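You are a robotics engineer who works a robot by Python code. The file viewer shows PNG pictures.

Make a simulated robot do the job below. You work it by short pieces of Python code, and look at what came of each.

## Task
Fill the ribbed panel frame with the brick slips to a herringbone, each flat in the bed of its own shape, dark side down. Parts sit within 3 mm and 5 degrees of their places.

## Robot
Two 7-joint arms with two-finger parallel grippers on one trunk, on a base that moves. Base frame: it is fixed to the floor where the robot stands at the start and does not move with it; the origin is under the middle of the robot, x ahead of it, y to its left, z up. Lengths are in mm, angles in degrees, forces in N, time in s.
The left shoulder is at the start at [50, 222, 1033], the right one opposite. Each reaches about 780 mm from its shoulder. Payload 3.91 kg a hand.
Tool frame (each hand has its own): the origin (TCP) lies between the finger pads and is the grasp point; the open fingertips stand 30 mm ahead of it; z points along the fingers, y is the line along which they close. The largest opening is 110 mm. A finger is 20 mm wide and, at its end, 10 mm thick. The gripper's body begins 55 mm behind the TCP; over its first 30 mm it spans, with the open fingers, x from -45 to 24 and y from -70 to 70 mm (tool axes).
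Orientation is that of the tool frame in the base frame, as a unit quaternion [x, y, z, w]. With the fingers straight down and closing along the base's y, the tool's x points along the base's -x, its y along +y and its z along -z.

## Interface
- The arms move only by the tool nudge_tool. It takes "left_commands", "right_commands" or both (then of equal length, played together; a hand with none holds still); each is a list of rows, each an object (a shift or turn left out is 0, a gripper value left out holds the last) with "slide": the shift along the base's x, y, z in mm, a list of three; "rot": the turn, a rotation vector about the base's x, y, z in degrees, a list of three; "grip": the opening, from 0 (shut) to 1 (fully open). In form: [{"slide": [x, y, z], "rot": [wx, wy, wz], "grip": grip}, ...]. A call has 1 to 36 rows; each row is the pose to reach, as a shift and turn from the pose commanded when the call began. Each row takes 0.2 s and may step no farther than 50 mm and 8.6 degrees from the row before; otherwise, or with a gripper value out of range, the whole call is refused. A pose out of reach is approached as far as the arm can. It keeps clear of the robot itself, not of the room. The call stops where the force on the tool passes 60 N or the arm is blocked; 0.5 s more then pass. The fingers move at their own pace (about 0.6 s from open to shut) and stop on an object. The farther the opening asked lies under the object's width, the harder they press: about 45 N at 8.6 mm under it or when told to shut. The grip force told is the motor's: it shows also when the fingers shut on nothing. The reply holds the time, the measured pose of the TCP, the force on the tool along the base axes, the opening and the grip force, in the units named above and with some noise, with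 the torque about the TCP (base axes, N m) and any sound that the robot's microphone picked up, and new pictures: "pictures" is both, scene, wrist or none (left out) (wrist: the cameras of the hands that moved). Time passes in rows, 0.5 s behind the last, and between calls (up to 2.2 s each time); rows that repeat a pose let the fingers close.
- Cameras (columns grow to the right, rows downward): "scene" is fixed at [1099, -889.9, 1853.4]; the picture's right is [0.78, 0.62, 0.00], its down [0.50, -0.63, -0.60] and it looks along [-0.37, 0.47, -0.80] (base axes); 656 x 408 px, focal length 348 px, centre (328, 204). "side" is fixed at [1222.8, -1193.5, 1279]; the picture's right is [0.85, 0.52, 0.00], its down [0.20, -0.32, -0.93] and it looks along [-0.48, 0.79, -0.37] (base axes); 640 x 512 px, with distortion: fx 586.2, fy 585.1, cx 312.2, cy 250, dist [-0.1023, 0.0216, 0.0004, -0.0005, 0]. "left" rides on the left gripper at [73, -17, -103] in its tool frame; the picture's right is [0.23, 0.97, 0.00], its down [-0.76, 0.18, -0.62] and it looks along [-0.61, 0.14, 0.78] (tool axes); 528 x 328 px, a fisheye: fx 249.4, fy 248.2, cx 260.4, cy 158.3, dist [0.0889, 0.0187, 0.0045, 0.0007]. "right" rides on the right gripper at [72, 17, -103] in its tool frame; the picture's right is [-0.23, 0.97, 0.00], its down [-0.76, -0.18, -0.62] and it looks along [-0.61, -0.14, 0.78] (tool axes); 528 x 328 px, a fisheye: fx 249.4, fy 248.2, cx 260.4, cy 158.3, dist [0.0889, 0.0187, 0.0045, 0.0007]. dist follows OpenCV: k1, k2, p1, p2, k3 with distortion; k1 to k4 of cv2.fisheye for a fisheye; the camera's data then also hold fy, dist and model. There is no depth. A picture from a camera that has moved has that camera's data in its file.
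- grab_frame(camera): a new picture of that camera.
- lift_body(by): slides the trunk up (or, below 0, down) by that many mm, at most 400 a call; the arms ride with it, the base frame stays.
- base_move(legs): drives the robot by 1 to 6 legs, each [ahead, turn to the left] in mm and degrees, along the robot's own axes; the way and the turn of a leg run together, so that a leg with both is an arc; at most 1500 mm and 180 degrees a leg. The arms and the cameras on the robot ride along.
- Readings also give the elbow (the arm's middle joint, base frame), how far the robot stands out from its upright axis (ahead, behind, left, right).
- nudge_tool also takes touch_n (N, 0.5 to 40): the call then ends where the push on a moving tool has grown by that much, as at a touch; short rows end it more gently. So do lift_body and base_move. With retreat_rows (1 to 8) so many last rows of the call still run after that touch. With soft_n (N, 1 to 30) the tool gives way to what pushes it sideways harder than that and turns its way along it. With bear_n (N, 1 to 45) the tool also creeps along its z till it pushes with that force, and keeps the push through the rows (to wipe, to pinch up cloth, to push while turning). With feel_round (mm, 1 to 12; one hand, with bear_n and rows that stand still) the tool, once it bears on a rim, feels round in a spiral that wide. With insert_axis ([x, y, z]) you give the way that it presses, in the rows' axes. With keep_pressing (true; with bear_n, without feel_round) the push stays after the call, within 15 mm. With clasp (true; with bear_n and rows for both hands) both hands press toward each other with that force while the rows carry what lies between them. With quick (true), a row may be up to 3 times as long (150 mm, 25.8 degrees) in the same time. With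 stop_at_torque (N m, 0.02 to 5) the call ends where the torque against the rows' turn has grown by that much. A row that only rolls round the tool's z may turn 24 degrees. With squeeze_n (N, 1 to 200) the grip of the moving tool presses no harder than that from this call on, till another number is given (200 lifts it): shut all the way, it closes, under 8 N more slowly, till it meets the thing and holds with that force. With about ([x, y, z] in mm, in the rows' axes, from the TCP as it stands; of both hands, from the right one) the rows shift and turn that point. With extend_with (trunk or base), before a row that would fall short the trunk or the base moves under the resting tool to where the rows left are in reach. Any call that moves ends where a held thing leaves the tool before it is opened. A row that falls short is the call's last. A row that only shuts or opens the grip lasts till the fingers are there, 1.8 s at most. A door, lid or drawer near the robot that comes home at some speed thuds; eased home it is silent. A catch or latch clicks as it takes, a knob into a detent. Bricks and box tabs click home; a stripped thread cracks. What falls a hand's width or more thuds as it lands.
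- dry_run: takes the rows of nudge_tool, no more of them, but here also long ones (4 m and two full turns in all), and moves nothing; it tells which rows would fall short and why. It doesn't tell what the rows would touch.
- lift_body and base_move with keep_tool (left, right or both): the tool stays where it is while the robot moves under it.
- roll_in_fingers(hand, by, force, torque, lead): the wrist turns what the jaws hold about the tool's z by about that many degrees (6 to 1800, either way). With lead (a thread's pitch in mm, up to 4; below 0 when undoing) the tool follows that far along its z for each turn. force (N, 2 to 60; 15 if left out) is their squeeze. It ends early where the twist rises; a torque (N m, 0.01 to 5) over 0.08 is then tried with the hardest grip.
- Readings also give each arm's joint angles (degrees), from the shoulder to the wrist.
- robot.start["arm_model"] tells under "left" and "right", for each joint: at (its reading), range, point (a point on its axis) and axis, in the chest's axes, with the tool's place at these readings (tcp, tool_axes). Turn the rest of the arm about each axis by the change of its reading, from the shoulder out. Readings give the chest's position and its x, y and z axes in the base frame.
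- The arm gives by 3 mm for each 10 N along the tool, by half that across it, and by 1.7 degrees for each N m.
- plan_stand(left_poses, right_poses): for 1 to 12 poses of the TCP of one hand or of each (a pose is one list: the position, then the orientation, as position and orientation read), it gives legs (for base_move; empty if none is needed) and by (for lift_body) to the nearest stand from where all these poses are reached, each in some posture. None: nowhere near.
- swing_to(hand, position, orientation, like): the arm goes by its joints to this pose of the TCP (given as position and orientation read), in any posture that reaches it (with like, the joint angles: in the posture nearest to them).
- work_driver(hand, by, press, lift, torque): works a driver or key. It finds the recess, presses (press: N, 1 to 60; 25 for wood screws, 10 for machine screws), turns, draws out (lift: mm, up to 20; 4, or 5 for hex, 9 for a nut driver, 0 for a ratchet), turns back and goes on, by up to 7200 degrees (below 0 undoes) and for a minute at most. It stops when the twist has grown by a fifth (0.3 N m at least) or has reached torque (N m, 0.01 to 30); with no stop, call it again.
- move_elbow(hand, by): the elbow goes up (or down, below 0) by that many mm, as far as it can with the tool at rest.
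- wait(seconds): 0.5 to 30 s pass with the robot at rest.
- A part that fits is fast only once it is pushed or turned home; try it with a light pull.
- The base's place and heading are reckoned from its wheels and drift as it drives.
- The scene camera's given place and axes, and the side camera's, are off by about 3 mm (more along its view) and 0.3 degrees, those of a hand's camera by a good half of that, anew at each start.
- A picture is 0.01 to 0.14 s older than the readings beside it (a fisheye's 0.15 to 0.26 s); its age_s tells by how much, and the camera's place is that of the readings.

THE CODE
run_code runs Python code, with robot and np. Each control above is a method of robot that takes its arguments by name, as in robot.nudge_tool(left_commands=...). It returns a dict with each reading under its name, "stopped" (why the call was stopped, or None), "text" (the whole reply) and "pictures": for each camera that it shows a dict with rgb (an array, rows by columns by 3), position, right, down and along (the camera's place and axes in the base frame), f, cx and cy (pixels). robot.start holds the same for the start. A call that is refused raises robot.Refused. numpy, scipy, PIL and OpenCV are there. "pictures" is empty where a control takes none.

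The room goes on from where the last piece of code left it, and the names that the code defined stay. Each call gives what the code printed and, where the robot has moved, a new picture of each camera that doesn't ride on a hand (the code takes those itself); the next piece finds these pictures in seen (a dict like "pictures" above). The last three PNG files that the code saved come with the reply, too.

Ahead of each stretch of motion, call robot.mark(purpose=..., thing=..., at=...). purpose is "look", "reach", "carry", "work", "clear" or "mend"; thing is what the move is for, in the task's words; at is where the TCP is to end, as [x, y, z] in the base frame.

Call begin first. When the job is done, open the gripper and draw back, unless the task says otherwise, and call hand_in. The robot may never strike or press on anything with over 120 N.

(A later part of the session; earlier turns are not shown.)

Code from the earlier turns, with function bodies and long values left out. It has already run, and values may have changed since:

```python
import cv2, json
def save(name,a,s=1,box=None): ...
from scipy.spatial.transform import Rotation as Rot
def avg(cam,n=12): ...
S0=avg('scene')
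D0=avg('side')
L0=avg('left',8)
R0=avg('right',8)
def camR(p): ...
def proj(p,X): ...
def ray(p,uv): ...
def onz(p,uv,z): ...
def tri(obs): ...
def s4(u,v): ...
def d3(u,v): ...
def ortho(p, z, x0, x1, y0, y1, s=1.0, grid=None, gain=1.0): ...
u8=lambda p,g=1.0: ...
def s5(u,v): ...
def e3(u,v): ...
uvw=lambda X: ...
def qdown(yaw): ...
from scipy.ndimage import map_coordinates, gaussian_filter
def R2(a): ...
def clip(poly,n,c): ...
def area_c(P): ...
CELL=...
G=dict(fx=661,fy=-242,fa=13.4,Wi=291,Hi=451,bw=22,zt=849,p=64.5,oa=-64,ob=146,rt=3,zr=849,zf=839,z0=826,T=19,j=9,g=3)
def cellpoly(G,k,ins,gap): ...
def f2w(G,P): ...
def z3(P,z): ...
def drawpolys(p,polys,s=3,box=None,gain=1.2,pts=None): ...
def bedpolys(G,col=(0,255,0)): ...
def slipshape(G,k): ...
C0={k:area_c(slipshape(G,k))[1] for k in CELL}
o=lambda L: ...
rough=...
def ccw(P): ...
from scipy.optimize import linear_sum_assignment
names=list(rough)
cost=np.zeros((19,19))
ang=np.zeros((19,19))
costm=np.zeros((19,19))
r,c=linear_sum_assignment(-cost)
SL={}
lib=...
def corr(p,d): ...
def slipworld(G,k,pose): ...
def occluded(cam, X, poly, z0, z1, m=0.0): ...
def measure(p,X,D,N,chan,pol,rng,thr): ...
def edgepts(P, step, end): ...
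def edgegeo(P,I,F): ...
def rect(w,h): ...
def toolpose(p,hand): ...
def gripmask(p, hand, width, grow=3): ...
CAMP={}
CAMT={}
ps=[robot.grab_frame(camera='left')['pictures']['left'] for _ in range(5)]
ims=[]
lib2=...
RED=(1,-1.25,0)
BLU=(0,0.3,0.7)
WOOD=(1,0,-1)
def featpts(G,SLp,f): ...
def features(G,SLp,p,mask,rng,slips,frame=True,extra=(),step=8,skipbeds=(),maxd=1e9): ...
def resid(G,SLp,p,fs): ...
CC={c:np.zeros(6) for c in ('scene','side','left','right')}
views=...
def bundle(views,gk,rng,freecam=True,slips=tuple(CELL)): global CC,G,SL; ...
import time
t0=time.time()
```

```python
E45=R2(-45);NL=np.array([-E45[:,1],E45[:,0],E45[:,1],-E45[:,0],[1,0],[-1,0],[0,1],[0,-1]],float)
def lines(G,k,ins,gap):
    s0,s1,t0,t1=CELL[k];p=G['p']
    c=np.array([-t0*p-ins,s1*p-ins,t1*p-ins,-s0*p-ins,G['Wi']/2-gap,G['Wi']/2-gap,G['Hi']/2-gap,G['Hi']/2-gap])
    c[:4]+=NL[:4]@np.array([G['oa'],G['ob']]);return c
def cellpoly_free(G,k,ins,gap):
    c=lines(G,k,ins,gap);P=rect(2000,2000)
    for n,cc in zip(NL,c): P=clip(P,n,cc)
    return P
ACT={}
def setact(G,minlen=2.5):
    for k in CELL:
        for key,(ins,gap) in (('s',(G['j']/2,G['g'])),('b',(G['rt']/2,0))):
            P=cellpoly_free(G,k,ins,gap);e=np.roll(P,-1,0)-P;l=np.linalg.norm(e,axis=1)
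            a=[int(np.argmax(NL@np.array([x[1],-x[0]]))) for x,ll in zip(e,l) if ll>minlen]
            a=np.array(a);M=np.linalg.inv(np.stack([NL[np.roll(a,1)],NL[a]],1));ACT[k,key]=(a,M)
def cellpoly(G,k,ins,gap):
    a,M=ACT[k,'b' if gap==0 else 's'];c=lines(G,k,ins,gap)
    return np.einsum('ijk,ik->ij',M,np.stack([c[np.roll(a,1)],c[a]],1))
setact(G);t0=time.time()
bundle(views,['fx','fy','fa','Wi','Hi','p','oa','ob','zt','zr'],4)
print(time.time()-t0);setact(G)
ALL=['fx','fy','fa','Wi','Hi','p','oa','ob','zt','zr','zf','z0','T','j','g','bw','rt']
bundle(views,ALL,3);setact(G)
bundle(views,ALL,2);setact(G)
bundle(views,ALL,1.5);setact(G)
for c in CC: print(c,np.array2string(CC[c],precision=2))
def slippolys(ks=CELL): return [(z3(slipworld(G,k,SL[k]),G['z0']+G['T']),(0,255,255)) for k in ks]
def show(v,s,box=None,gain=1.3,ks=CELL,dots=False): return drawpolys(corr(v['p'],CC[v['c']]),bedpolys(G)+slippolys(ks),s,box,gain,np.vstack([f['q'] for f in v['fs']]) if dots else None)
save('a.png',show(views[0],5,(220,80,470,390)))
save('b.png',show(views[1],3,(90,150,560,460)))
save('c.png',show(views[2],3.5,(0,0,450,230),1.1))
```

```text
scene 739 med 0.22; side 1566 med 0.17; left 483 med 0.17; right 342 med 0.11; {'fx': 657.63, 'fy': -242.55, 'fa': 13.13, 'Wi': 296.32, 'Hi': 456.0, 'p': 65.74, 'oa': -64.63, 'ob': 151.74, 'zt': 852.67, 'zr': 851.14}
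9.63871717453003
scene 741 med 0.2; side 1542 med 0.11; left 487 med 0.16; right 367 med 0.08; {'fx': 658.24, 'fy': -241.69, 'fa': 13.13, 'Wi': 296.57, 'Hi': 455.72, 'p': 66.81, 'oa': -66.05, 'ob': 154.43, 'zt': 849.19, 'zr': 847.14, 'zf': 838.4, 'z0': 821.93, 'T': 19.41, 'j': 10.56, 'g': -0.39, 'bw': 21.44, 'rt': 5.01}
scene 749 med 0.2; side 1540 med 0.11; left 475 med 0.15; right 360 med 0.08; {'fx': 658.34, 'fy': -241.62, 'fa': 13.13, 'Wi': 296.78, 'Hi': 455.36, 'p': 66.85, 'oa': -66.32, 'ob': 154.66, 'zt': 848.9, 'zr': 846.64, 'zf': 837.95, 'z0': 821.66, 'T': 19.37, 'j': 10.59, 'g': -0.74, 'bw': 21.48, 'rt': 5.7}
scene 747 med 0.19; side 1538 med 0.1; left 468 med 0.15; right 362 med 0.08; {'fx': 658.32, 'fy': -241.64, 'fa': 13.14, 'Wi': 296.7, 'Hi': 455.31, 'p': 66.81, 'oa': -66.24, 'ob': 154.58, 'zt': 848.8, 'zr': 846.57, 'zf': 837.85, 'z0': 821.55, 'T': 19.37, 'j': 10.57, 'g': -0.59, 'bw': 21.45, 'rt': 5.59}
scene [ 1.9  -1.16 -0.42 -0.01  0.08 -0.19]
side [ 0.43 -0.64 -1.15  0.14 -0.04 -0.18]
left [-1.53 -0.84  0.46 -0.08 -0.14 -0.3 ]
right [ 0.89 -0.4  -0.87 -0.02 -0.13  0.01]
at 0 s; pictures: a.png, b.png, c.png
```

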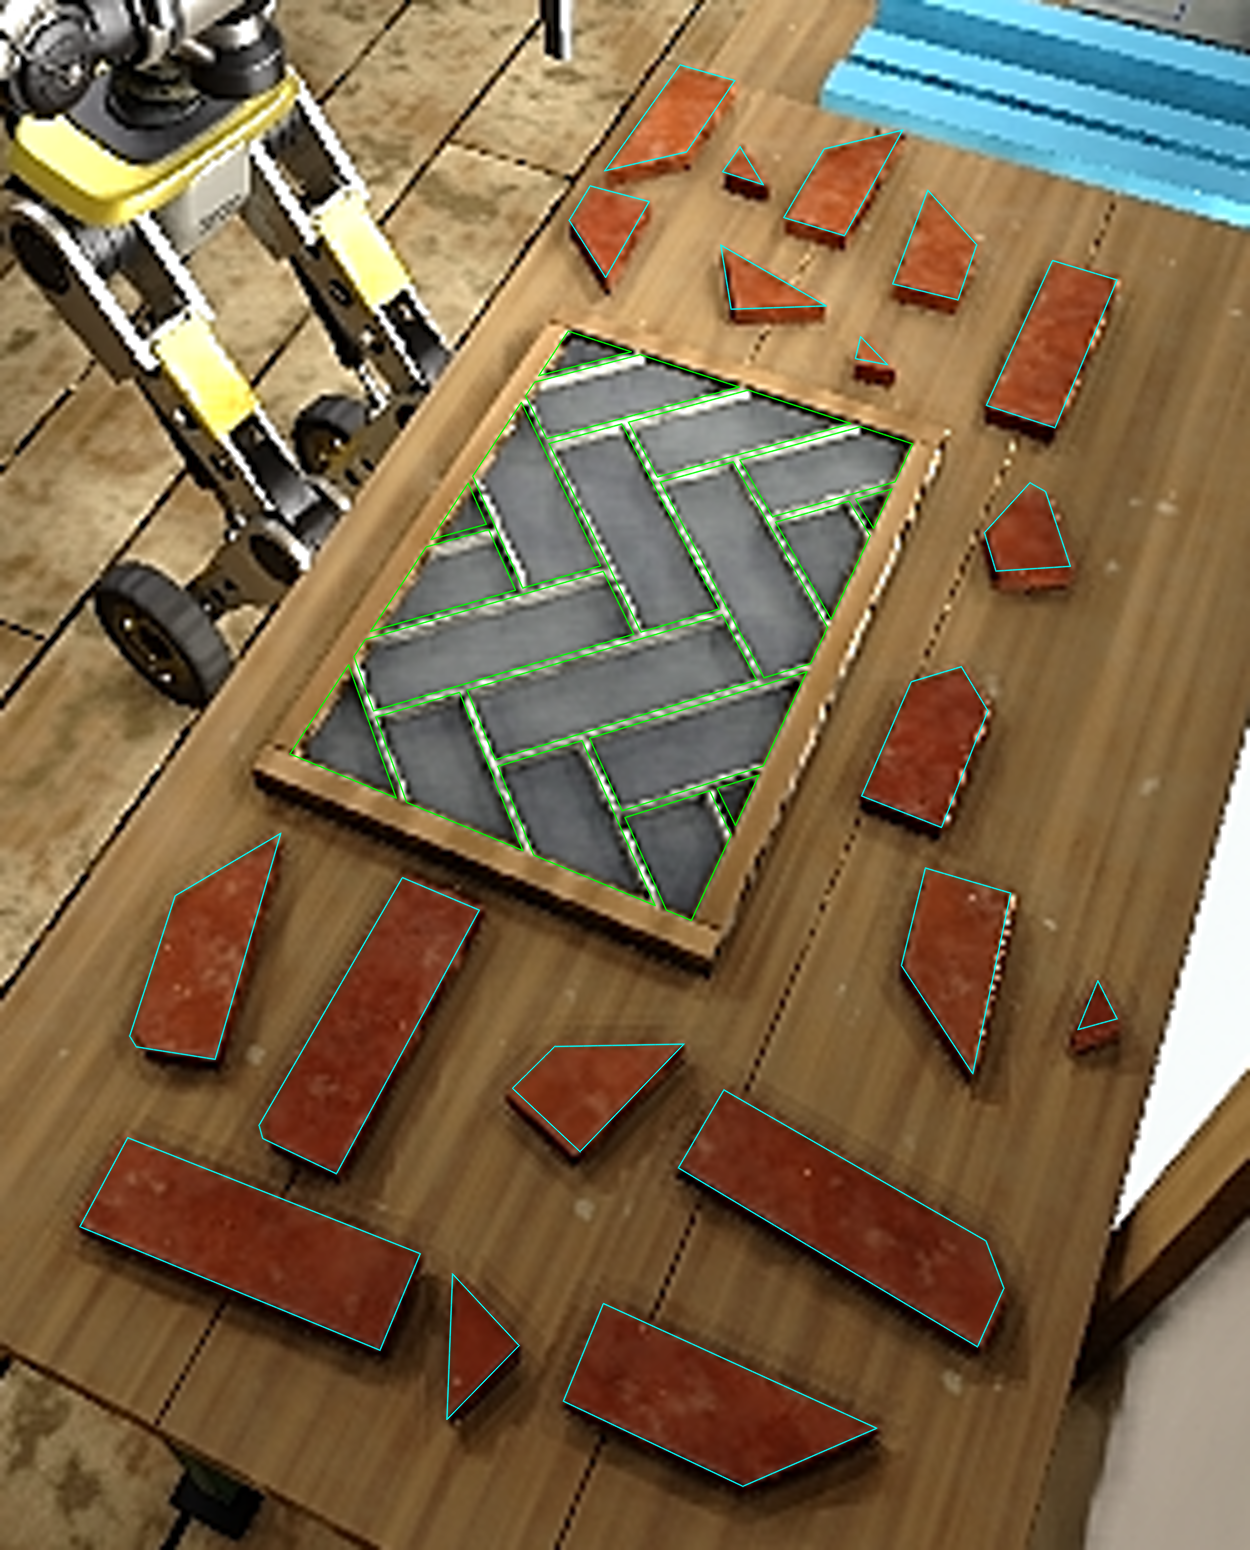

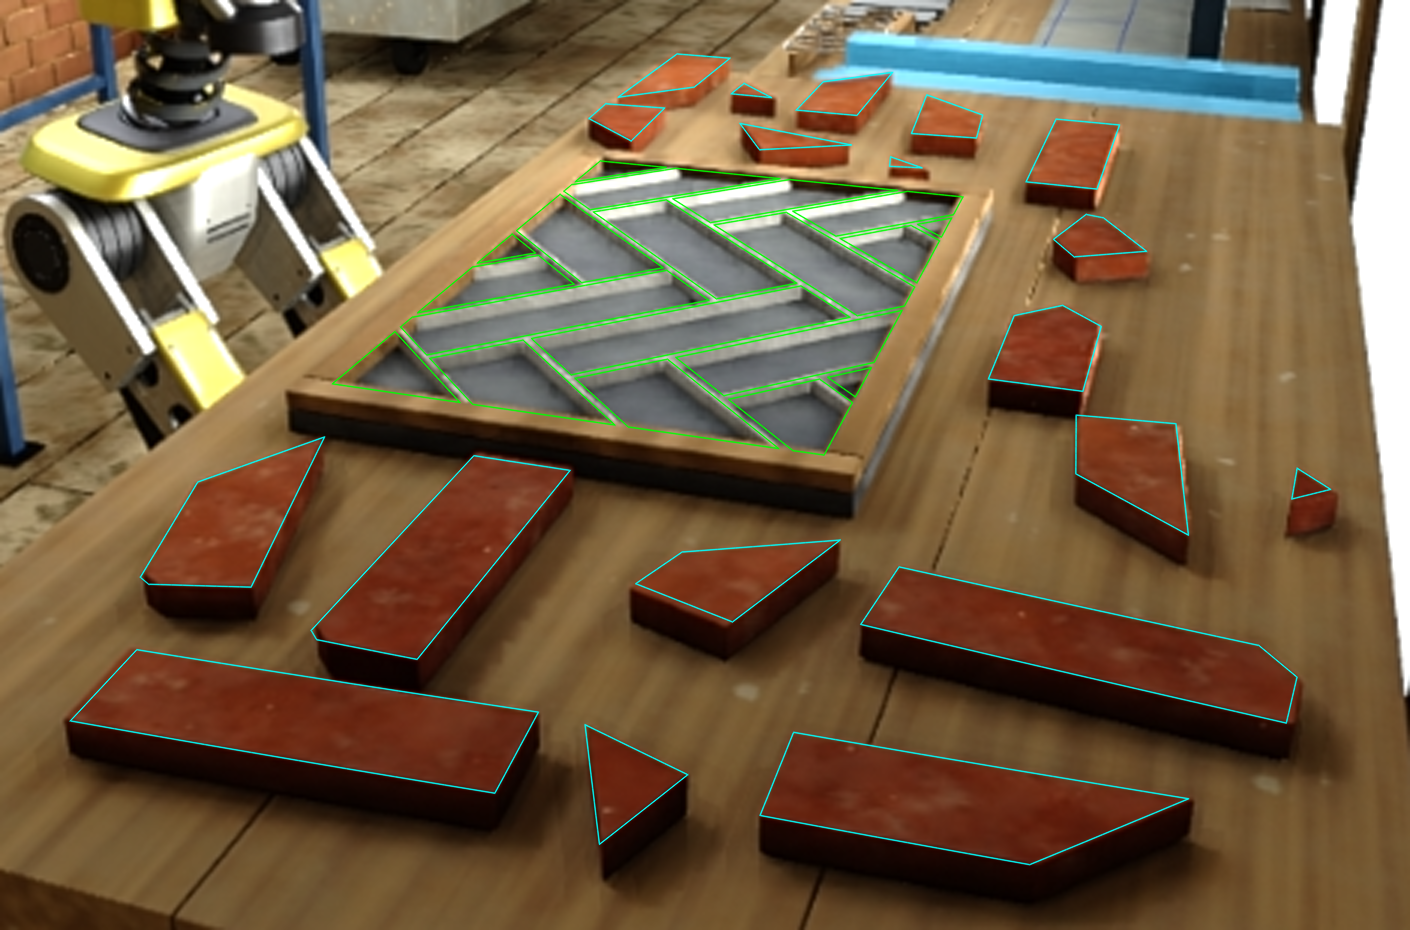

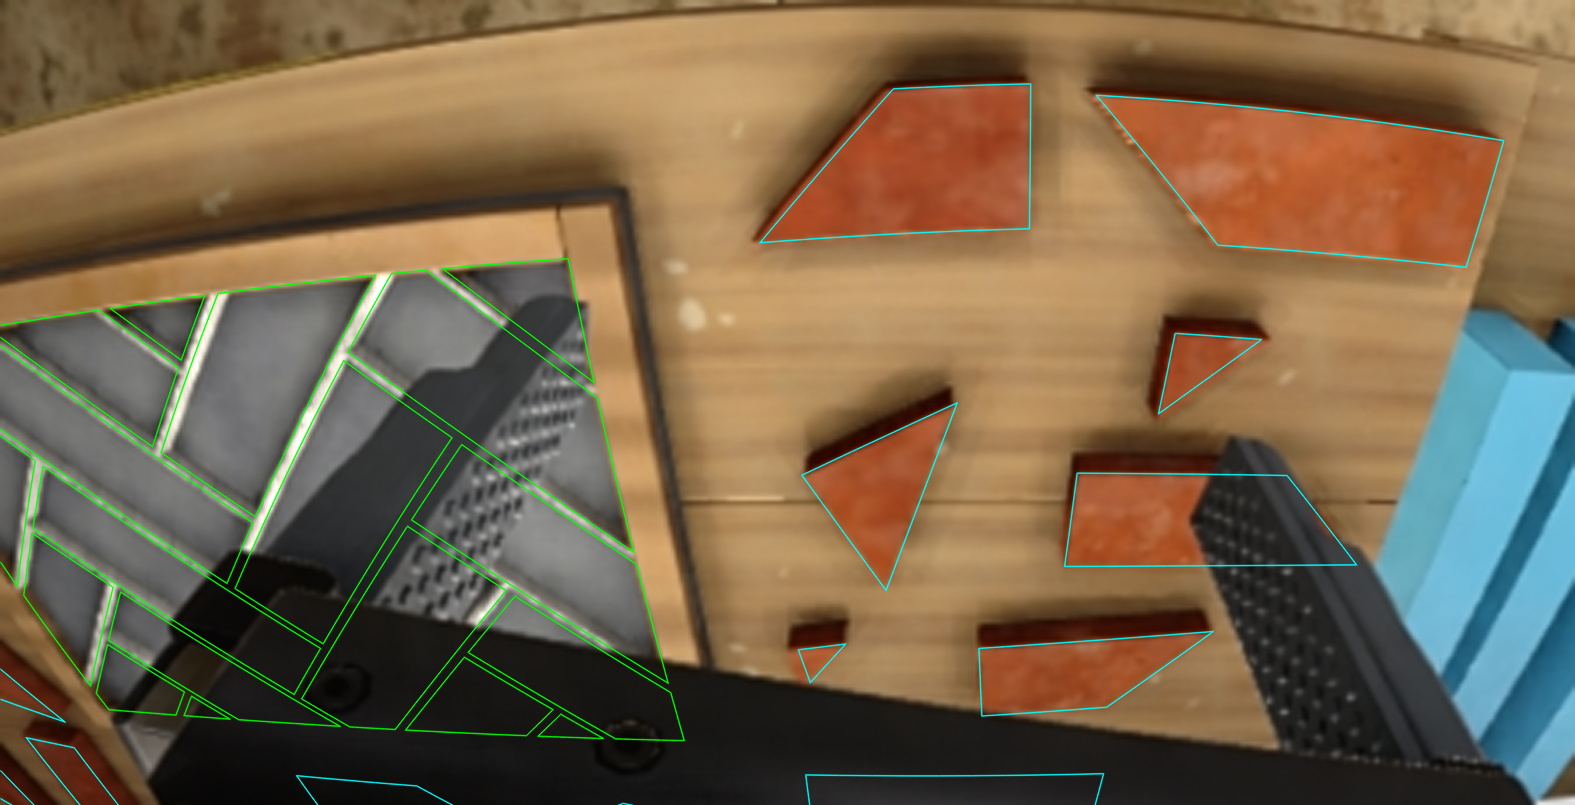

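```python
KM={1:('V',-2,0),2:('V',-1,0),3:('V',0,0),4:('V',1,0),5:('V',2,0),6:('H',2,0),7:('H',1,0),8:('H',0,0),9:('H',-1,0),10:('H',-2,0),11:('V',-2,1),12:('V',-1,1),13:('V',0,1),14:('V',1,1),15:('V',2,1),16:('H',2,1),17:('H',1,1),18:('H',0,1),19:('H',-1,1)}
def lines(G,k,ins,gap):
    ty,i,m=KM[k];p=G['p'];L=G['Lp'];s0=i*p+m*L;t=i*p-m*L
    s1,t0,t1=(s0+L,t-p,t) if ty=='H' else (s0+p,t,t+L)
    c=np.array([-t0-ins,s1-ins,t1-ins,-s0-ins,G['Wi']/2-gap,G['Wi']/2-gap,G['Hi']/2-gap,G['Hi']/2-gap])
    c[:4]+=NL[:4]@np.array([G['oa'],G['ob']]);return c
G.update(p=63.5,Lp=199,j=8,g=2,rt=3,oa=-66,ob=152,zr=848);setact(G)
bundle(views,['fx','fy','fa','Wi','Hi','p','Lp','oa','ob','zt','zr'],4);setact(G)
ALL=['fx','fy','fa','Wi','Hi','p','Lp','oa','ob','zt','zr','zf','z0','T','j','g','bw','rt']
for rng in (3,2,1.5): bundle(views,ALL,rng);setact(G)
for c in CC: print(c,np.array2string(CC[c],precision=2))
save('a.png',show(views[0],5,(220,80,470,390)))
save('b.png',show(views[1],3,(90,150,560,460)))
save('c.png',show(views[2],3.5,(0,0,450,230),1.1))
for k in CELL:
    P=slipshape(G,k);print(k,SL[k],round(area_c(P)[0]),np.linalg.norm(np.roll(P,-1,0)-P,axis=1))
```

```text
scene 766 med 0.12; side 1599 med 0.1; left 509 med 0.09; right 376 med 0.08; {'fx': 658.38, 'fy': -241.57, 'fa': 13.32, 'Wi': 293.44, 'Hi': 458.83, 'p': 64.56, 'Lp': 201.44, 'oa': -67.24, 'ob': 154.43, 'zt': 848.67, 'zr': 846.83}
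scene 764 med 0.1; side 1610 med 0.07; left 514 med 0.08; right 372 med 0.07; {'fx': 658.08, 'fy': -241.85, 'fa': 13.32, 'Wi': 293.75, 'Hi': 458.57, 'p': 64.76, 'Lp': 201.64, 'oa': -67.21, 'ob': 154.82, 'zt': 850.3, 'zr': 848.03, 'zf': 838.97, 'z0': 823.21, 'T': 19.38, 'j': 8.77, 'g': 1.67, 'bw': 21.31, 'rt': 3.88}
scene 759 med 0.09; side 1602 med 0.07; left 480 med 0.07; right 367 med 0.06; {'fx': 658.1, 'fy': -241.88, 'fa': 13.32, 'Wi': 293.77, 'Hi': 458.54, 'p': 64.76, 'Lp': 201.66, 'oa': -67.24, 'ob': 154.88, 'zt': 850.23, 'zr': 847.89, 'zf': 838.64, 'z0': 823.12, 'T': 19.38, 'j': 8.77, 'g': 1.65, 'bw': 21.29, 'rt': 4.08}
scene 758 med 0.09; side 1600 med 0.07; left 480 med 0.08; right 367 med 0.06; {'fx': 658.1, 'fy': -241.87, 'fa': 13.32, 'Wi': 293.77, 'Hi': 458.56, 'p': 64.77, 'Lp': 201.67, 'oa': -67.24, 'ob': 154.89, 'zt': 850.26, 'zr': 847.92, 'zf': 838.66, 'z0': 823.15, 'T': 19.38, 'j': 8.77, 'g': 1.66, 'bw': 21.3, 'rt': 4.07}
scene [-0.64  0.23 -1.27 -0.09  0.04 -0.06]
side [-1.44 -0.8  -0.6   0.1  -0.07 -0.08]
left [-0.87 -0.58  0.84 -0.09 -0.15 -0.09]
right [ 1.51  0.23 -0.3   0.05 -0.18  0.15]
1 [ 901.9 -719.1  -97. ] 1401 [74.8 52.9 52.9]
2 [ 631.5 -637.2   74.5] 7273 [ 45.5 158.9  79.2  92.4  14.8]
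3 [540.3 251.6  58.3] 7328 [ 56.  158.9  79.2 102.9]
4 [ 909.2 -220.7   58. ] 6634 [ 56.  106.2  37.3  41.9 102.9]
5 [676.6  74.4  65.7] 532 [32.6 46.2 32.6]
6 [ 874.4 -555.1  129.6] 3886 [97.4 79.2 41.4 56. ]
7 [1033.2 -530.9   51.5] 10561 [192.9  34.   31.1 170.9  56. ]
8 [775.2 187.3 -32.4] 10802 [192.9  56.  192.9  56. ]
9 [363.7 238.  147.7] 8157 [117.7  56.  173.7  79.2]
10 [ 451.2  214.3 -123.8] 974 [44.1 44.1 62.4]
11 [400.4  78.1  61.2] 4530 [108.9  56.   52.9  79.2]
12 [ 732.  -602.5   58.4] 10747 [ 45.5 192.9  56.  182.4  14.8]
13 [ 769.9 -748.1  -27.5] 10802 [ 56.  192.9  56.  192.9]
14 [1025.9 -655.5  -30.2] 7513 [ 56.  106.2  79.2 162.2]
15 [1091.4 -331.8 -171.4] 532 [32.6 46.2 32.6]
16 [865.6 -17.1 177.8] 3735 [72.8 17.4 61.8 41.4 56. ]
17 [1001.  -336.2  -26. ] 5646 [ 72.8  79.2 128.8  56. ]
18 [640.6 220.2 152.9] 5646 [ 72.8  79.2 128.8  56. ]
19 [550.2 101.1  41.4] 3002 [109.6  77.5  77.5]
at 0 s; pictures: a.png, b.png, c.png
```

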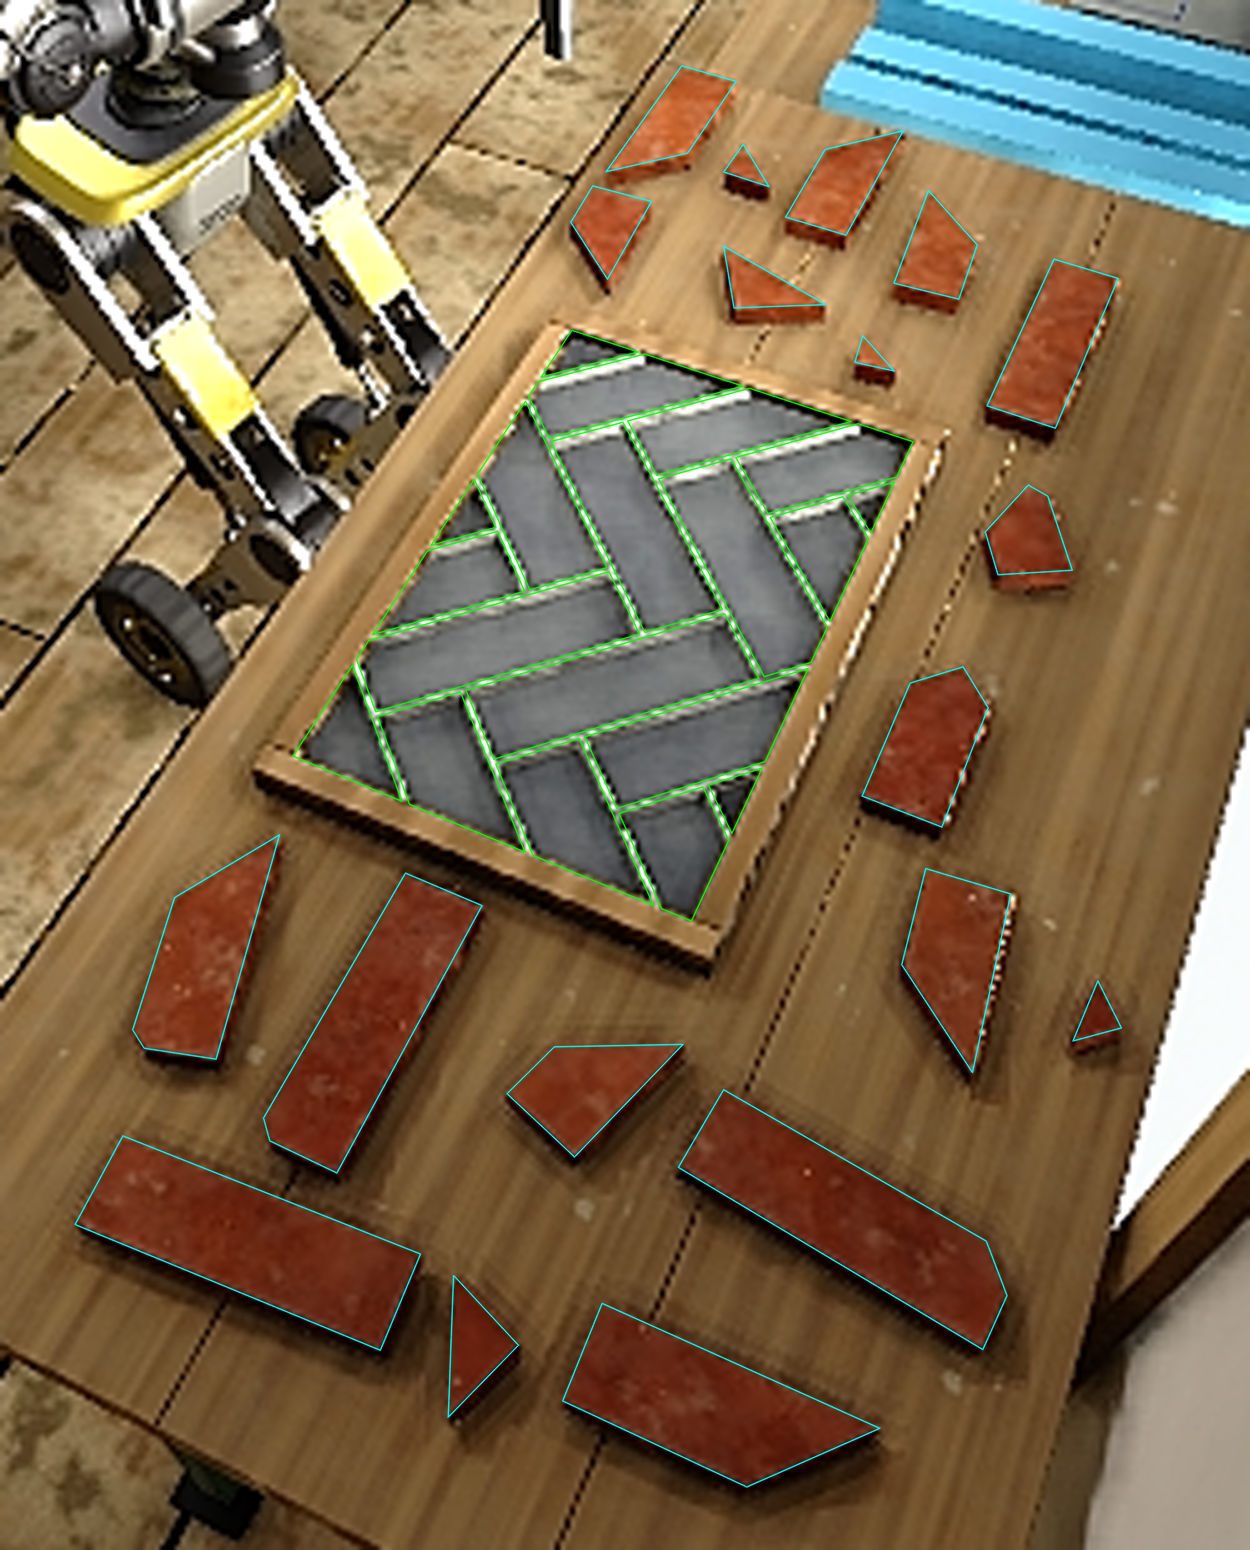

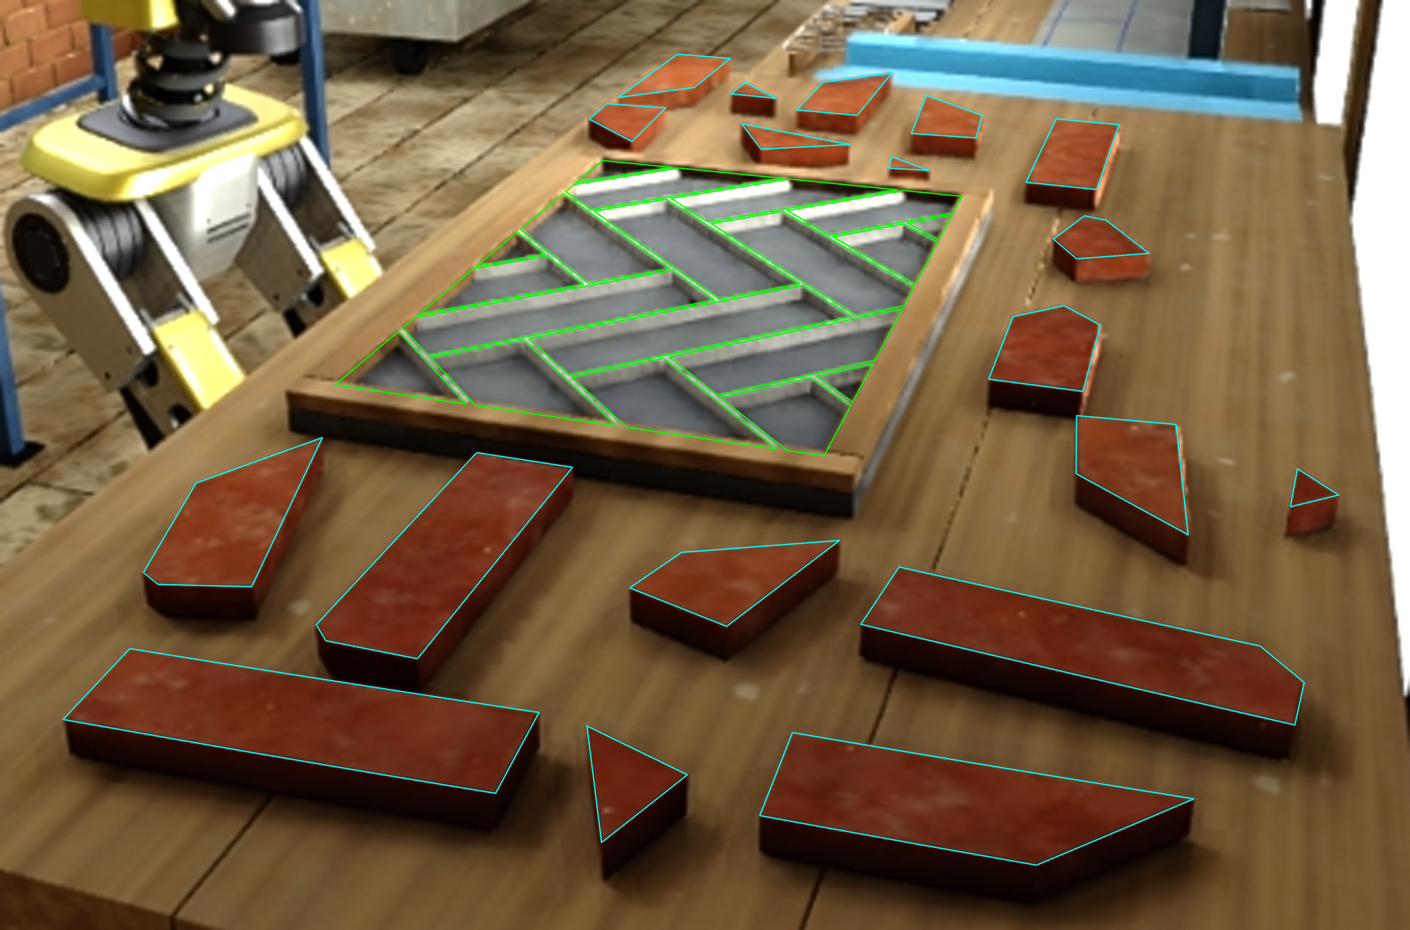

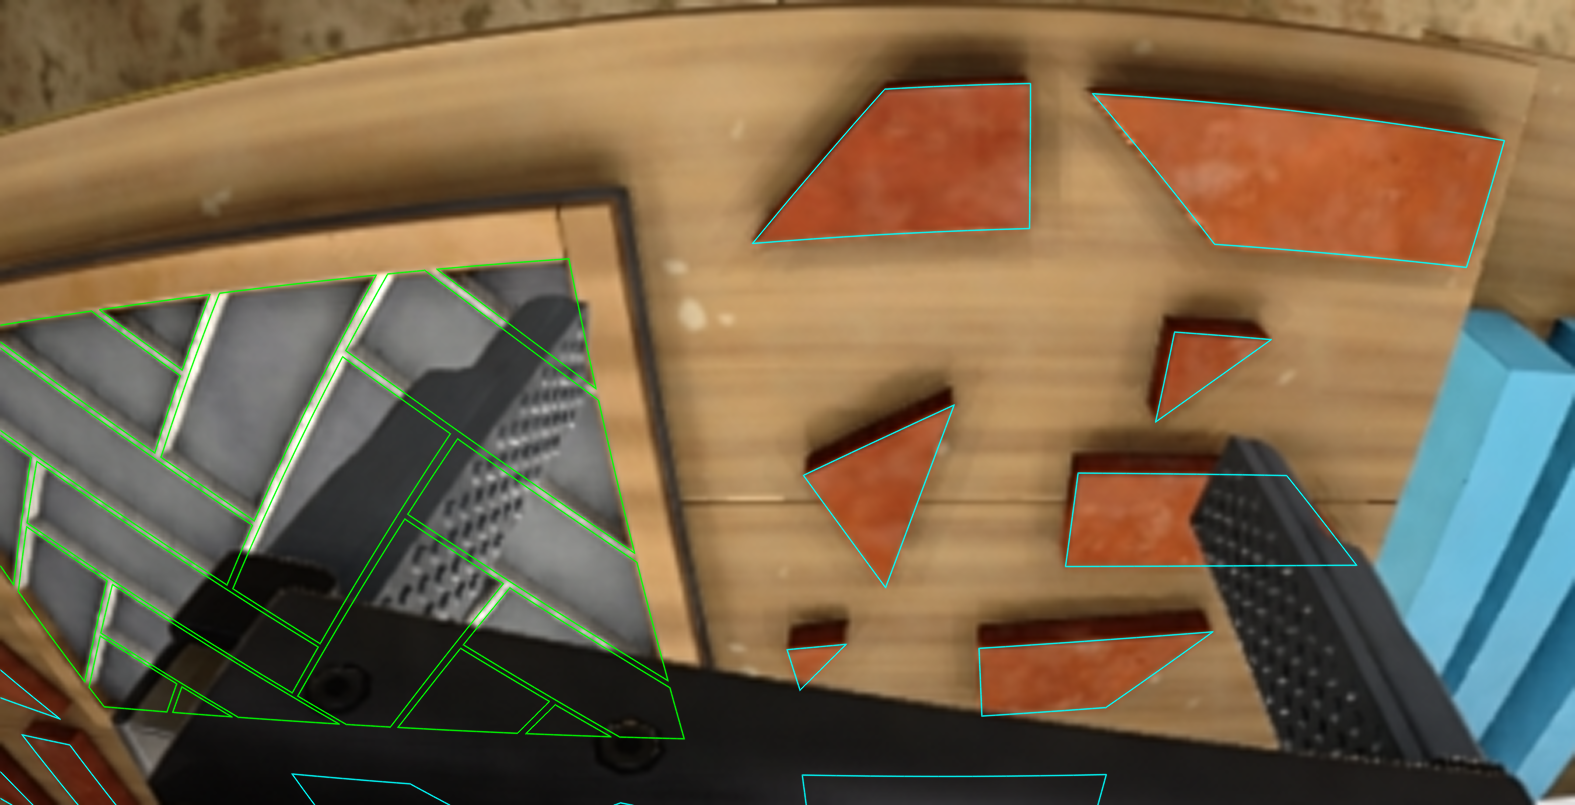

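```python
AM=robot.start['arm_model']
def fk(hand,q):
    m=AM[hand];R=np.eye(3);t=np.zeros(3);P=[];A=[]
    for i in range(7):
        a=np.array(m['axis'][i]);a/=np.linalg.norm(a);p=np.array(m['point'][i]);P.append(R@p+t);A.append(R@a)
        Ri=Rot.from_rotvec(a*np.radians(q[i]-m['at'][i])).as_matrix();t=R@(p-Ri@p)+t;R=R@Ri
    return R@np.array(m['tcp'])+t,R@np.array(m['tool_axes']).T,np.array(P),np.array(A)
for h in ('left','right'):
    P=np.array(AM[h]['point']);print(h,np.linalg.norm(P[3]-P[1]),np.linalg.norm(P[5]-P[3]))
    for e in (2,10,20,30,144):
        q=list(AM[h]['at']);q[3]=e;x,R,P,A=fk(h,q);print(e,np.linalg.norm(P[5]-P[1]))
t0=time.time()
p0=np.array(robot.start['left_position'])
for tgt,yaw in [([600,222,870],0),([630,222,870],0),([250,0,870],0),([200,0,870],0),([250,-200,870],0),([300,-270,870],-60),([200,0,870],170),([200,450,870],90)]:
    r=robot.dry_run(left_commands=[dict(slide=(np.array(tgt)-p0).tolist(),rot=[0,0,yaw])]);print(tgt,yaw,r['text'])
print(r.keys(),time.time()-t0)
```

```text
left 298.2530133963444 288.6530096846385
2 586.1501192100159
10 586.7995859934396
20 583.5932257008133
30 575.9465865443481
144 219.1720294638207
right 298.2505322711093 288.69284715766685
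2 586.1851041423004
10 586.8378035793118
20 583.6352109553469
30 575.9920091167007
144 219.22673396297694
[600, 222, 870] 0 every row is in reach
[630, 222, 870] 0 every row is in reach
[250, 0, 870] 0 every row is in reach
[200, 0, 870] 0 left hand would fall short: row 1 (row 1: the arm would meet the robot's body; short by 5.0 mm and 0.0 degrees; the last pose is in reach with the trunk moved by 50.0 mm; with extend_with the robot looks for a place from which the rows are in reach)
[250, -200, 870] 0 left hand would fall short: row 1 (row 1: joint 2 at its end (1 is at the shoulder); short by 5.0 mm and 0.0 degrees; no clear posture reaches the last pose from here; it does with the base -100.0 mm ahead and 0.0 to the left; it does with the tool turned by [-15.0, 0.0, 0.0] degrees about the base axes; with extend_with the robot looks for a place from which the rows are in reach)
[300, -270, 870] -60 left hand would fall short: row 1 (row 1: joint 2 at its end (1 is at the shoulder); short by 81.0 mm and 12.0 degrees; no clear posture reaches the last pose from here; it does with the tool turned by [-26.0, -15.0, 0.0] degrees about the base axes; with extend_with the robot looks for a place from which the rows are in reach)
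[200, 0, 870] 170 every row is in reach
[200, 450, 870] 90 every row is in reach
dict_keys(['stopped', 'text', 'every row is in reach', 'pictures']) 2.649752616882324
at 0 s; pictures: scene, side
```

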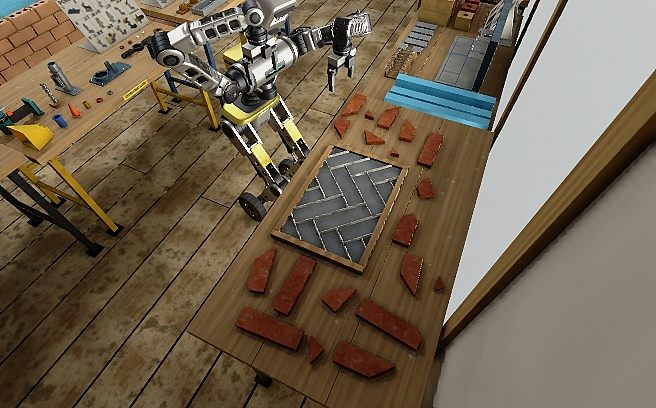

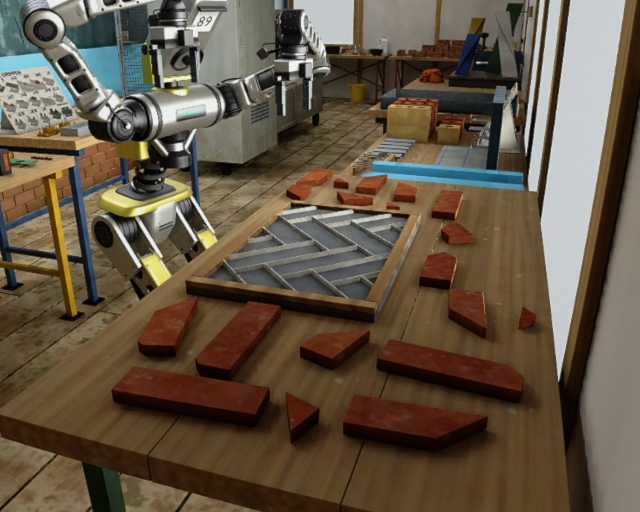

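```python
t0=time.time()
xs=np.arange(150,661,50);ys=np.arange(-350,801,50)
RM={}
def dry(hand,tgt,yaw,other=None):
    p0=np.array(robot.start[hand+'_position']);oh='right' if hand=='left' else 'left';sg=1 if hand=='left' else -1
    o0=np.array(robot.start[oh+'_position']);park=(np.array([150,-sg*480,1100])-o0).tolist()
    mid=(np.array([400,sg*222,960])-p0).tolist()
    r=robot.dry_run(**{hand+'_commands':[dict(slide=mid),dict(slide=(np.array(tgt)-p0).tolist(),rot=[0,0,yaw])],oh+'_commands':[dict(slide=park),dict(slide=park)]})
    return r
for hand,sg in (('left',1),('right',-1)):
    print(hand,'   y=',' '.join('%4d'%(sg*y) for y in ys))
    for x in xs:
        row=[]
        for y in ys:
            if np.hypot(x-50,y-222)>590: row.append('   .');continue
            t=dry(hand,[x,sg*y,870],0)['text'];RM[hand,x,y]=t
            row.append('  ok' if 'every row' in t else ('body' if 'body' in t else ('  j'+t.split('joint ')[1][0] if 'joint ' in t else '   ?')))
        print('x=%4d   '%x,' '.join(row))
print(time.time()-t0)
```

```text
left    y= -350 -300 -250 -200 -150 -100  -50    0   50  100  150  200  250  300  350  400  450  500  550  600  650  700  750  800
x= 150      j2   j2   j6 body body body body body   j4   j4   j4   j4   j4   j4   j4   j4   j7   j7   j7   j7   j7   j7   j7   j7
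x= 200       .   j2   j2   j2   j6 body body body body   j4   j4   j4   j4   j4   j4   j6   j6   j7   j7   j7   j7   j7   j7    .
x= 250       .   j2   j2   j2   j6   j6   j6   j6   j6   j6   j4   j4   j4   j6   j6   j6   j6   j7   j7   j7   j7   j7   j7    .
x= 300       .   j2   j2   j6   j6   j6   j6   j6   j6   j6   j6   j6   j6   j6   j6   j6   j6   j6   j7   j7   j7   j7   j7    .
x= 350       .    .   j2   j6   j6   j6   j6   j6   j6   j6   j6   j6   j6   j6   j6   j6   j6   j6   j7   j7   j7   j7    .    .
x= 400       .    .   j2   j2   j6   j6   j6   j6   j6   j6   j6   j6   j6   j6   j6   j6   j6   j6   j7   j7   j7    .    .    .
x= 450       .    .    .   j2   j6   j6   j6   j6   j6   j6   j6   j6   j6   j6   j6   j6   j6   j7   j7   j7   j7    .    .    .
x= 500       .    .    .    .   j2   j6   j6   j6   j6   j6   j6   j6   j6   j6   j6   j6   j6   j7   j7   j7    .    .    .    .
x= 550       .    .    .    .    .    .   j6   j6   j6   j6   j6   j6   j6   j6   j6   j6   j7   j7    .    .    .    .    .    .
x= 600       .    .    .    .    .    .    .    .   j6   j6   j6   j6   j6   j6   j6   j7    .    .    .    .    .    .    .    .
x= 650       .    .    .    .    .    .    .    .    .    .    .    .    .    .    .    .    .    .    .    .    .    .    .    .
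right    y=  350  300  250  200  150  100   50    0  -50 -100 -150 -200 -250 -300 -350 -400 -450 -500 -550 -600 -650 -700 -750 -800
x= 150      j1   j1   j1   j1   j1   j1   j1   j1   j1   j1   j1   j1   j1   j1   j1   j1   j1   j1   j1   j1   j1   j1   j1   j1
x= 200       .   j1   j1   j1   j1   j1   j1   j1   j1   j1   j1   j1   j1   j1   j1   j1   j1   j1   j1   j1   j1   j1   j1    .
x= 250       .   j1   j1   j1   j1   j1   j1   j1   j1   j1   j1   j1   j1   j1   j1   j1   j1   j1   j1   j1   j1   j1   j1    .
x= 300       .   j1   j1   j1   j1   j1   j1   j1   j1   j1   j1   j1   j1   j1   j1   j1   j1   j1   j1   j1   j1   j1   j1    .
x= 350       .    .   j1   j1   j1   j1   j1   j1   j1   j1   j1   j1   j1   j1   j1   j1   j1   j1   j1   j1   j1   j1    .    .
x= 400       .    .   j1   j1   j1   j1   j1   j1   j1   j1   j1   j1   j1   j1   j1   j1   j1   j1   j1   j1   j1    .    .    .
x= 450       .    .    .   j1   j1   j1   j1   j1   j1   j1   j1   j1   j1   j1   j1   j1   j1   j1   j1   j1   j1    .    .    .
x= 500       .    .    .    .   j1   j1   j1   j1   j1   j1   j1   j1   j1   j1   j1   j1   j1   j1   j1   j1    .    .    .    .
x= 550       .    .    .    .    .    .   j1   j1   j1   j1   j1   j1   j1   j1   j1   j1   j1   j1    .    .    .    .    .    .
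x= 600       .    .    .    .    .    .    .    .   j1   j1   j1   j1   j1   j1   j1   j1    .    .    .    .    .    .    .    .
x= 650       .    .    .    .    .    .    .    .    .    .    .    .    .    .    .    .    .    .    .    .    .    .    .    .
342.09233593940735
at 0 s; pictures: scene, side
```

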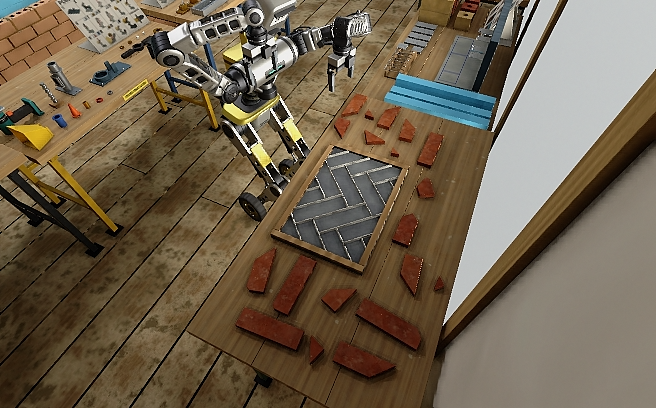

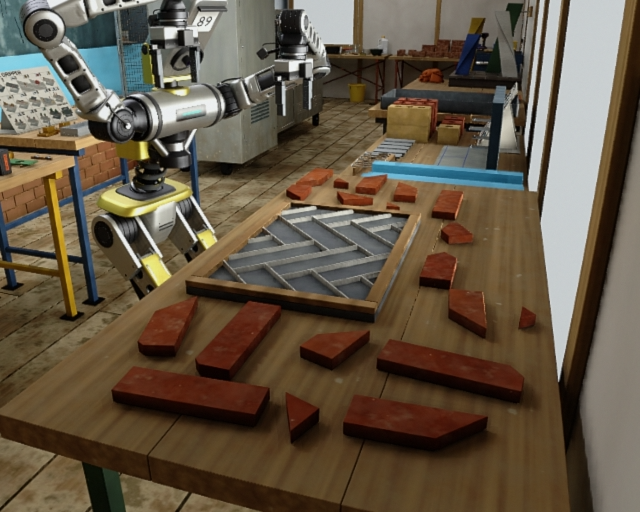

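```python
for key in [('left',450,200),('left',450,600),('left',250,200),('right',450,200),('right',250,-100)]: print(key,RM[key],'\n')
# own model: for a wrist point and elbow swivel -> joints
def ik(hand,x,Rt,q0,chest=np.array([0,0,1033.]),elb=None,it=60):
    q=np.array(q0,float);lo,hi=np.array(AM[hand]['range']).T
    for _ in range(it):
        xx,R,P,A=fk(hand,q);e=np.r_[x-chest-xx,200*Rot.from_matrix(Rt@R.T).as_rotvec()]
        J=np.vstack([np.cross(A,xx-P).T,200*A.T])
        if np.linalg.norm(e)<.05: break
        dq=np.degrees(J.T@np.linalg.solve(J@J.T+25*np.eye(6),e));m=np.abs(dq).max()
        q=q+dq*min(1,15/m)
    return q,np.linalg.norm(e)
def Rdown(yaw): return Rot.from_euler('z',yaw,degrees=True).as_matrix()@np.diag([-1.,1,-1])
for h in ('left','right'):
    for q in ([0,0,0,2,0,0,0],[90,0,0,2,0,0,0],[0,90,0,2,0,0,0],[0,0,0,90,0,0,0]):
        x,R,P,A=fk(h,q);print(h,q,'elbow',P[3],'wrist',P[5],'tcp',x,'toolx',R[:,0])
```

```text
('left', 450, 200) right hand would fall short: row 1, 2 (row 1: joint 6, 7 at its end (1 is at the shoulder); short by 49.0 mm and 0.0 degrees; another posture of the arm reaches the last pose; with extend_with the robot looks for a place from which the rows are in reach) 

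('left', 450, 600) left hand would fall short: row 2 (row 2: joint 7 at its end (1 is at the shoulder); short by 116.0 mm and 0.0 degrees; another posture of the arm reaches the last pose; with extend_with the robot looks for a place from which the rows are in reach)
right hand would fall short: row 1, 2 (row 1: joint 6, 7 at its end (1 is at the shoulder); short by 49.0 mm and 0.0 degrees; another posture of the arm reaches the last pose; with extend_with the robot looks for a place from which the rows are in reach) 

('left', 250, 200) left hand would fall short: row 2 (row 2: joint 4 at its end (1 is at the shoulder); short by 18.0 mm and 0.0 degrees; the last pose is in reach with the trunk moved by -100.0 mm; with extend_with the robot looks for a place from which the rows are in reach)
right hand would fall short: row 1, 2 (row 1: joint 6, 7 at its end (1 is at the shoulder); short by 49.0 mm and 0.0 degrees; another posture of the arm reaches the last pose; with extend_with the robot looks for a place from which the rows are in reach) 

('right', 450, 200) left hand would fall short: row 1, 2 (row 1: joint 1, 6 at its end (1 is at the shoulder); short by 199.0 mm and 0.0 degrees; another posture of the arm reaches the last pose; with extend_with the robot looks for a place from which the rows are in reach) 

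('right', 250, -100) left hand would fall short: row 1, 2 (row 1: joint 1, 6 at its end (1 is at the shoulder); short by 199.0 mm and 0.0 degrees; another posture of the arm reaches the last pose; with extend_with the robot looks for a place from which the rows are in reach)
right hand would fall short: row 2 (row 2: joint 1, 2 at its end (1 is at the shoulder); short by 211.0 mm and 0.0 degrees; another posture of the arm reaches the last pose; with extend_with the robot looks for a place from which the rows are in reach) 

left [0, 0, 0, 2, 0, 0, 0] elbow [  70.   222.3 -297.6] wrist [  60.1  222.4 -586.1] tcp [  66.7  222.2 -775.9] toolx [-1. -0. -0.]
left [90, 0, 0, 2, 0, 0, 0] elbow [347.6 222.3  20. ] wrist [636.1 222.4  10.1] tcp [825.9 222.2  16.7] toolx [ 0. -0. -1.]
left [0, 90, 0, 2, 0, 0, 0] elbow [ 70.  519.8   0.1] wrist [ 60.1 808.3   0.2] tcp [ 66.7 998.1   0. ] toolx [-1.  0.  0.]
left [0, 0, 0, 90, 0, 0, 0] elbow [  70.   222.3 -297.6] wrist [ 358.   222.3 -317.6] tcp [ 548.   222.2 -317.6] toolx [ 0.  0. -1.]
right [0, 0, 0, 2, 0, 0, 0] elbow [  70.  -222.2 -297.6] wrist [  59.9 -222.2 -586.1] tcp [  66.5 -222.2 -776. ] toolx [-1. -0. -0.]
right [90, 0, 0, 2, 0, 0, 0] elbow [ 347.6 -222.2   20. ] wrist [ 636.1 -222.2    9.9] tcp [ 826.  -222.2   16.5] toolx [ 0. -0. -1.]
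right [0, 90, 0, 2, 0, 0, 0] elbow [  70.  -519.8   -0. ] wrist [  60.  -808.3    0. ] tcp [  66.5 -998.2    0. ] toolx [-1. -0.  0.]
right [0, 0, 0, 90, 0, 0, 0] elbow [  70.  -222.2 -297.6] wrist [ 358.  -222.2 -317.7] tcp [ 548.  -222.2 -317.8] toolx [-0. -0. -1.]
at 0 s; pictures: none, as the robot has not moved
```

```python
for h in ('left','right'):
    x,R,P,A=fk(h,[0,0,0,0,0,0,0]);print(h);print(P);print(np.round(A,2));print(x,R[:,0],R[:,1])
def Rx(a):
    c,s=np.cos(a),np.sin(a);o=np.ones_like(c);z=0*c;return np.stack([np.stack([o,z,z],-1),np.stack([z,c,-s],-1),np.stack([z,s,c],-1)],-2)
def Ry(a):
    c,s=np.cos(a),np.sin(a);o=np.ones_like(c);z=0*c;return np.stack([np.stack([c,z,s],-1),np.stack([z,o,z],-1),np.stack([-s,z,c],-1)],-2)
def Rz(a):
    c,s=np.cos(a),np.sin(a);o=np.ones_like(c);z=0*c;return np.stack([np.stack([c,-s,z],-1),np.stack([s,c,z],-1),np.stack([z,z,o],-1)],-2)
```

```text
left
[[  50.   157.8    0. ]
 [  50.   222.2    0. ]
 [  50.   222.3  -89.3]
 [  70.   222.3 -297.6]
 [  50.   222.3 -389.8]
 [  50.   222.3 -585.5]
 [  50.   222.3 -640.5]]
[[ 0. -1.  0.]
 [ 1.  0. -0.]
 [-0. -0.  1.]
 [ 0. -1. -0.]
 [-0. -0.  1.]
 [ 0. -1. -0.]
 [-0.  0.  1.]]
[  50.   222.2 -775.5] [-1. -0. -0.] [-0.  1. -0.]
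right
[[  50.  -157.8    0. ]
 [  50.  -222.2    0. ]
 [  50.  -222.2  -89.3]
 [  70.  -222.2 -297.6]
 [  49.9 -222.2 -389.8]
 [  49.9 -222.2 -585.6]
 [  49.9 -222.2 -640.6]]
[[ 0. -1.  0.]
 [-1.  0.  0.]
 [-0. -0. -1.]
 [ 0. -1.  0.]
 [-0. -0. -1.]
 [ 0. -1.  0.]
 [-0. -0. -1.]]
[  49.8 -222.2 -775.6] [-1. -0.  0.] [-0.  1. -0.]
at 0 s; pictures: none, as the robot has not moved
```

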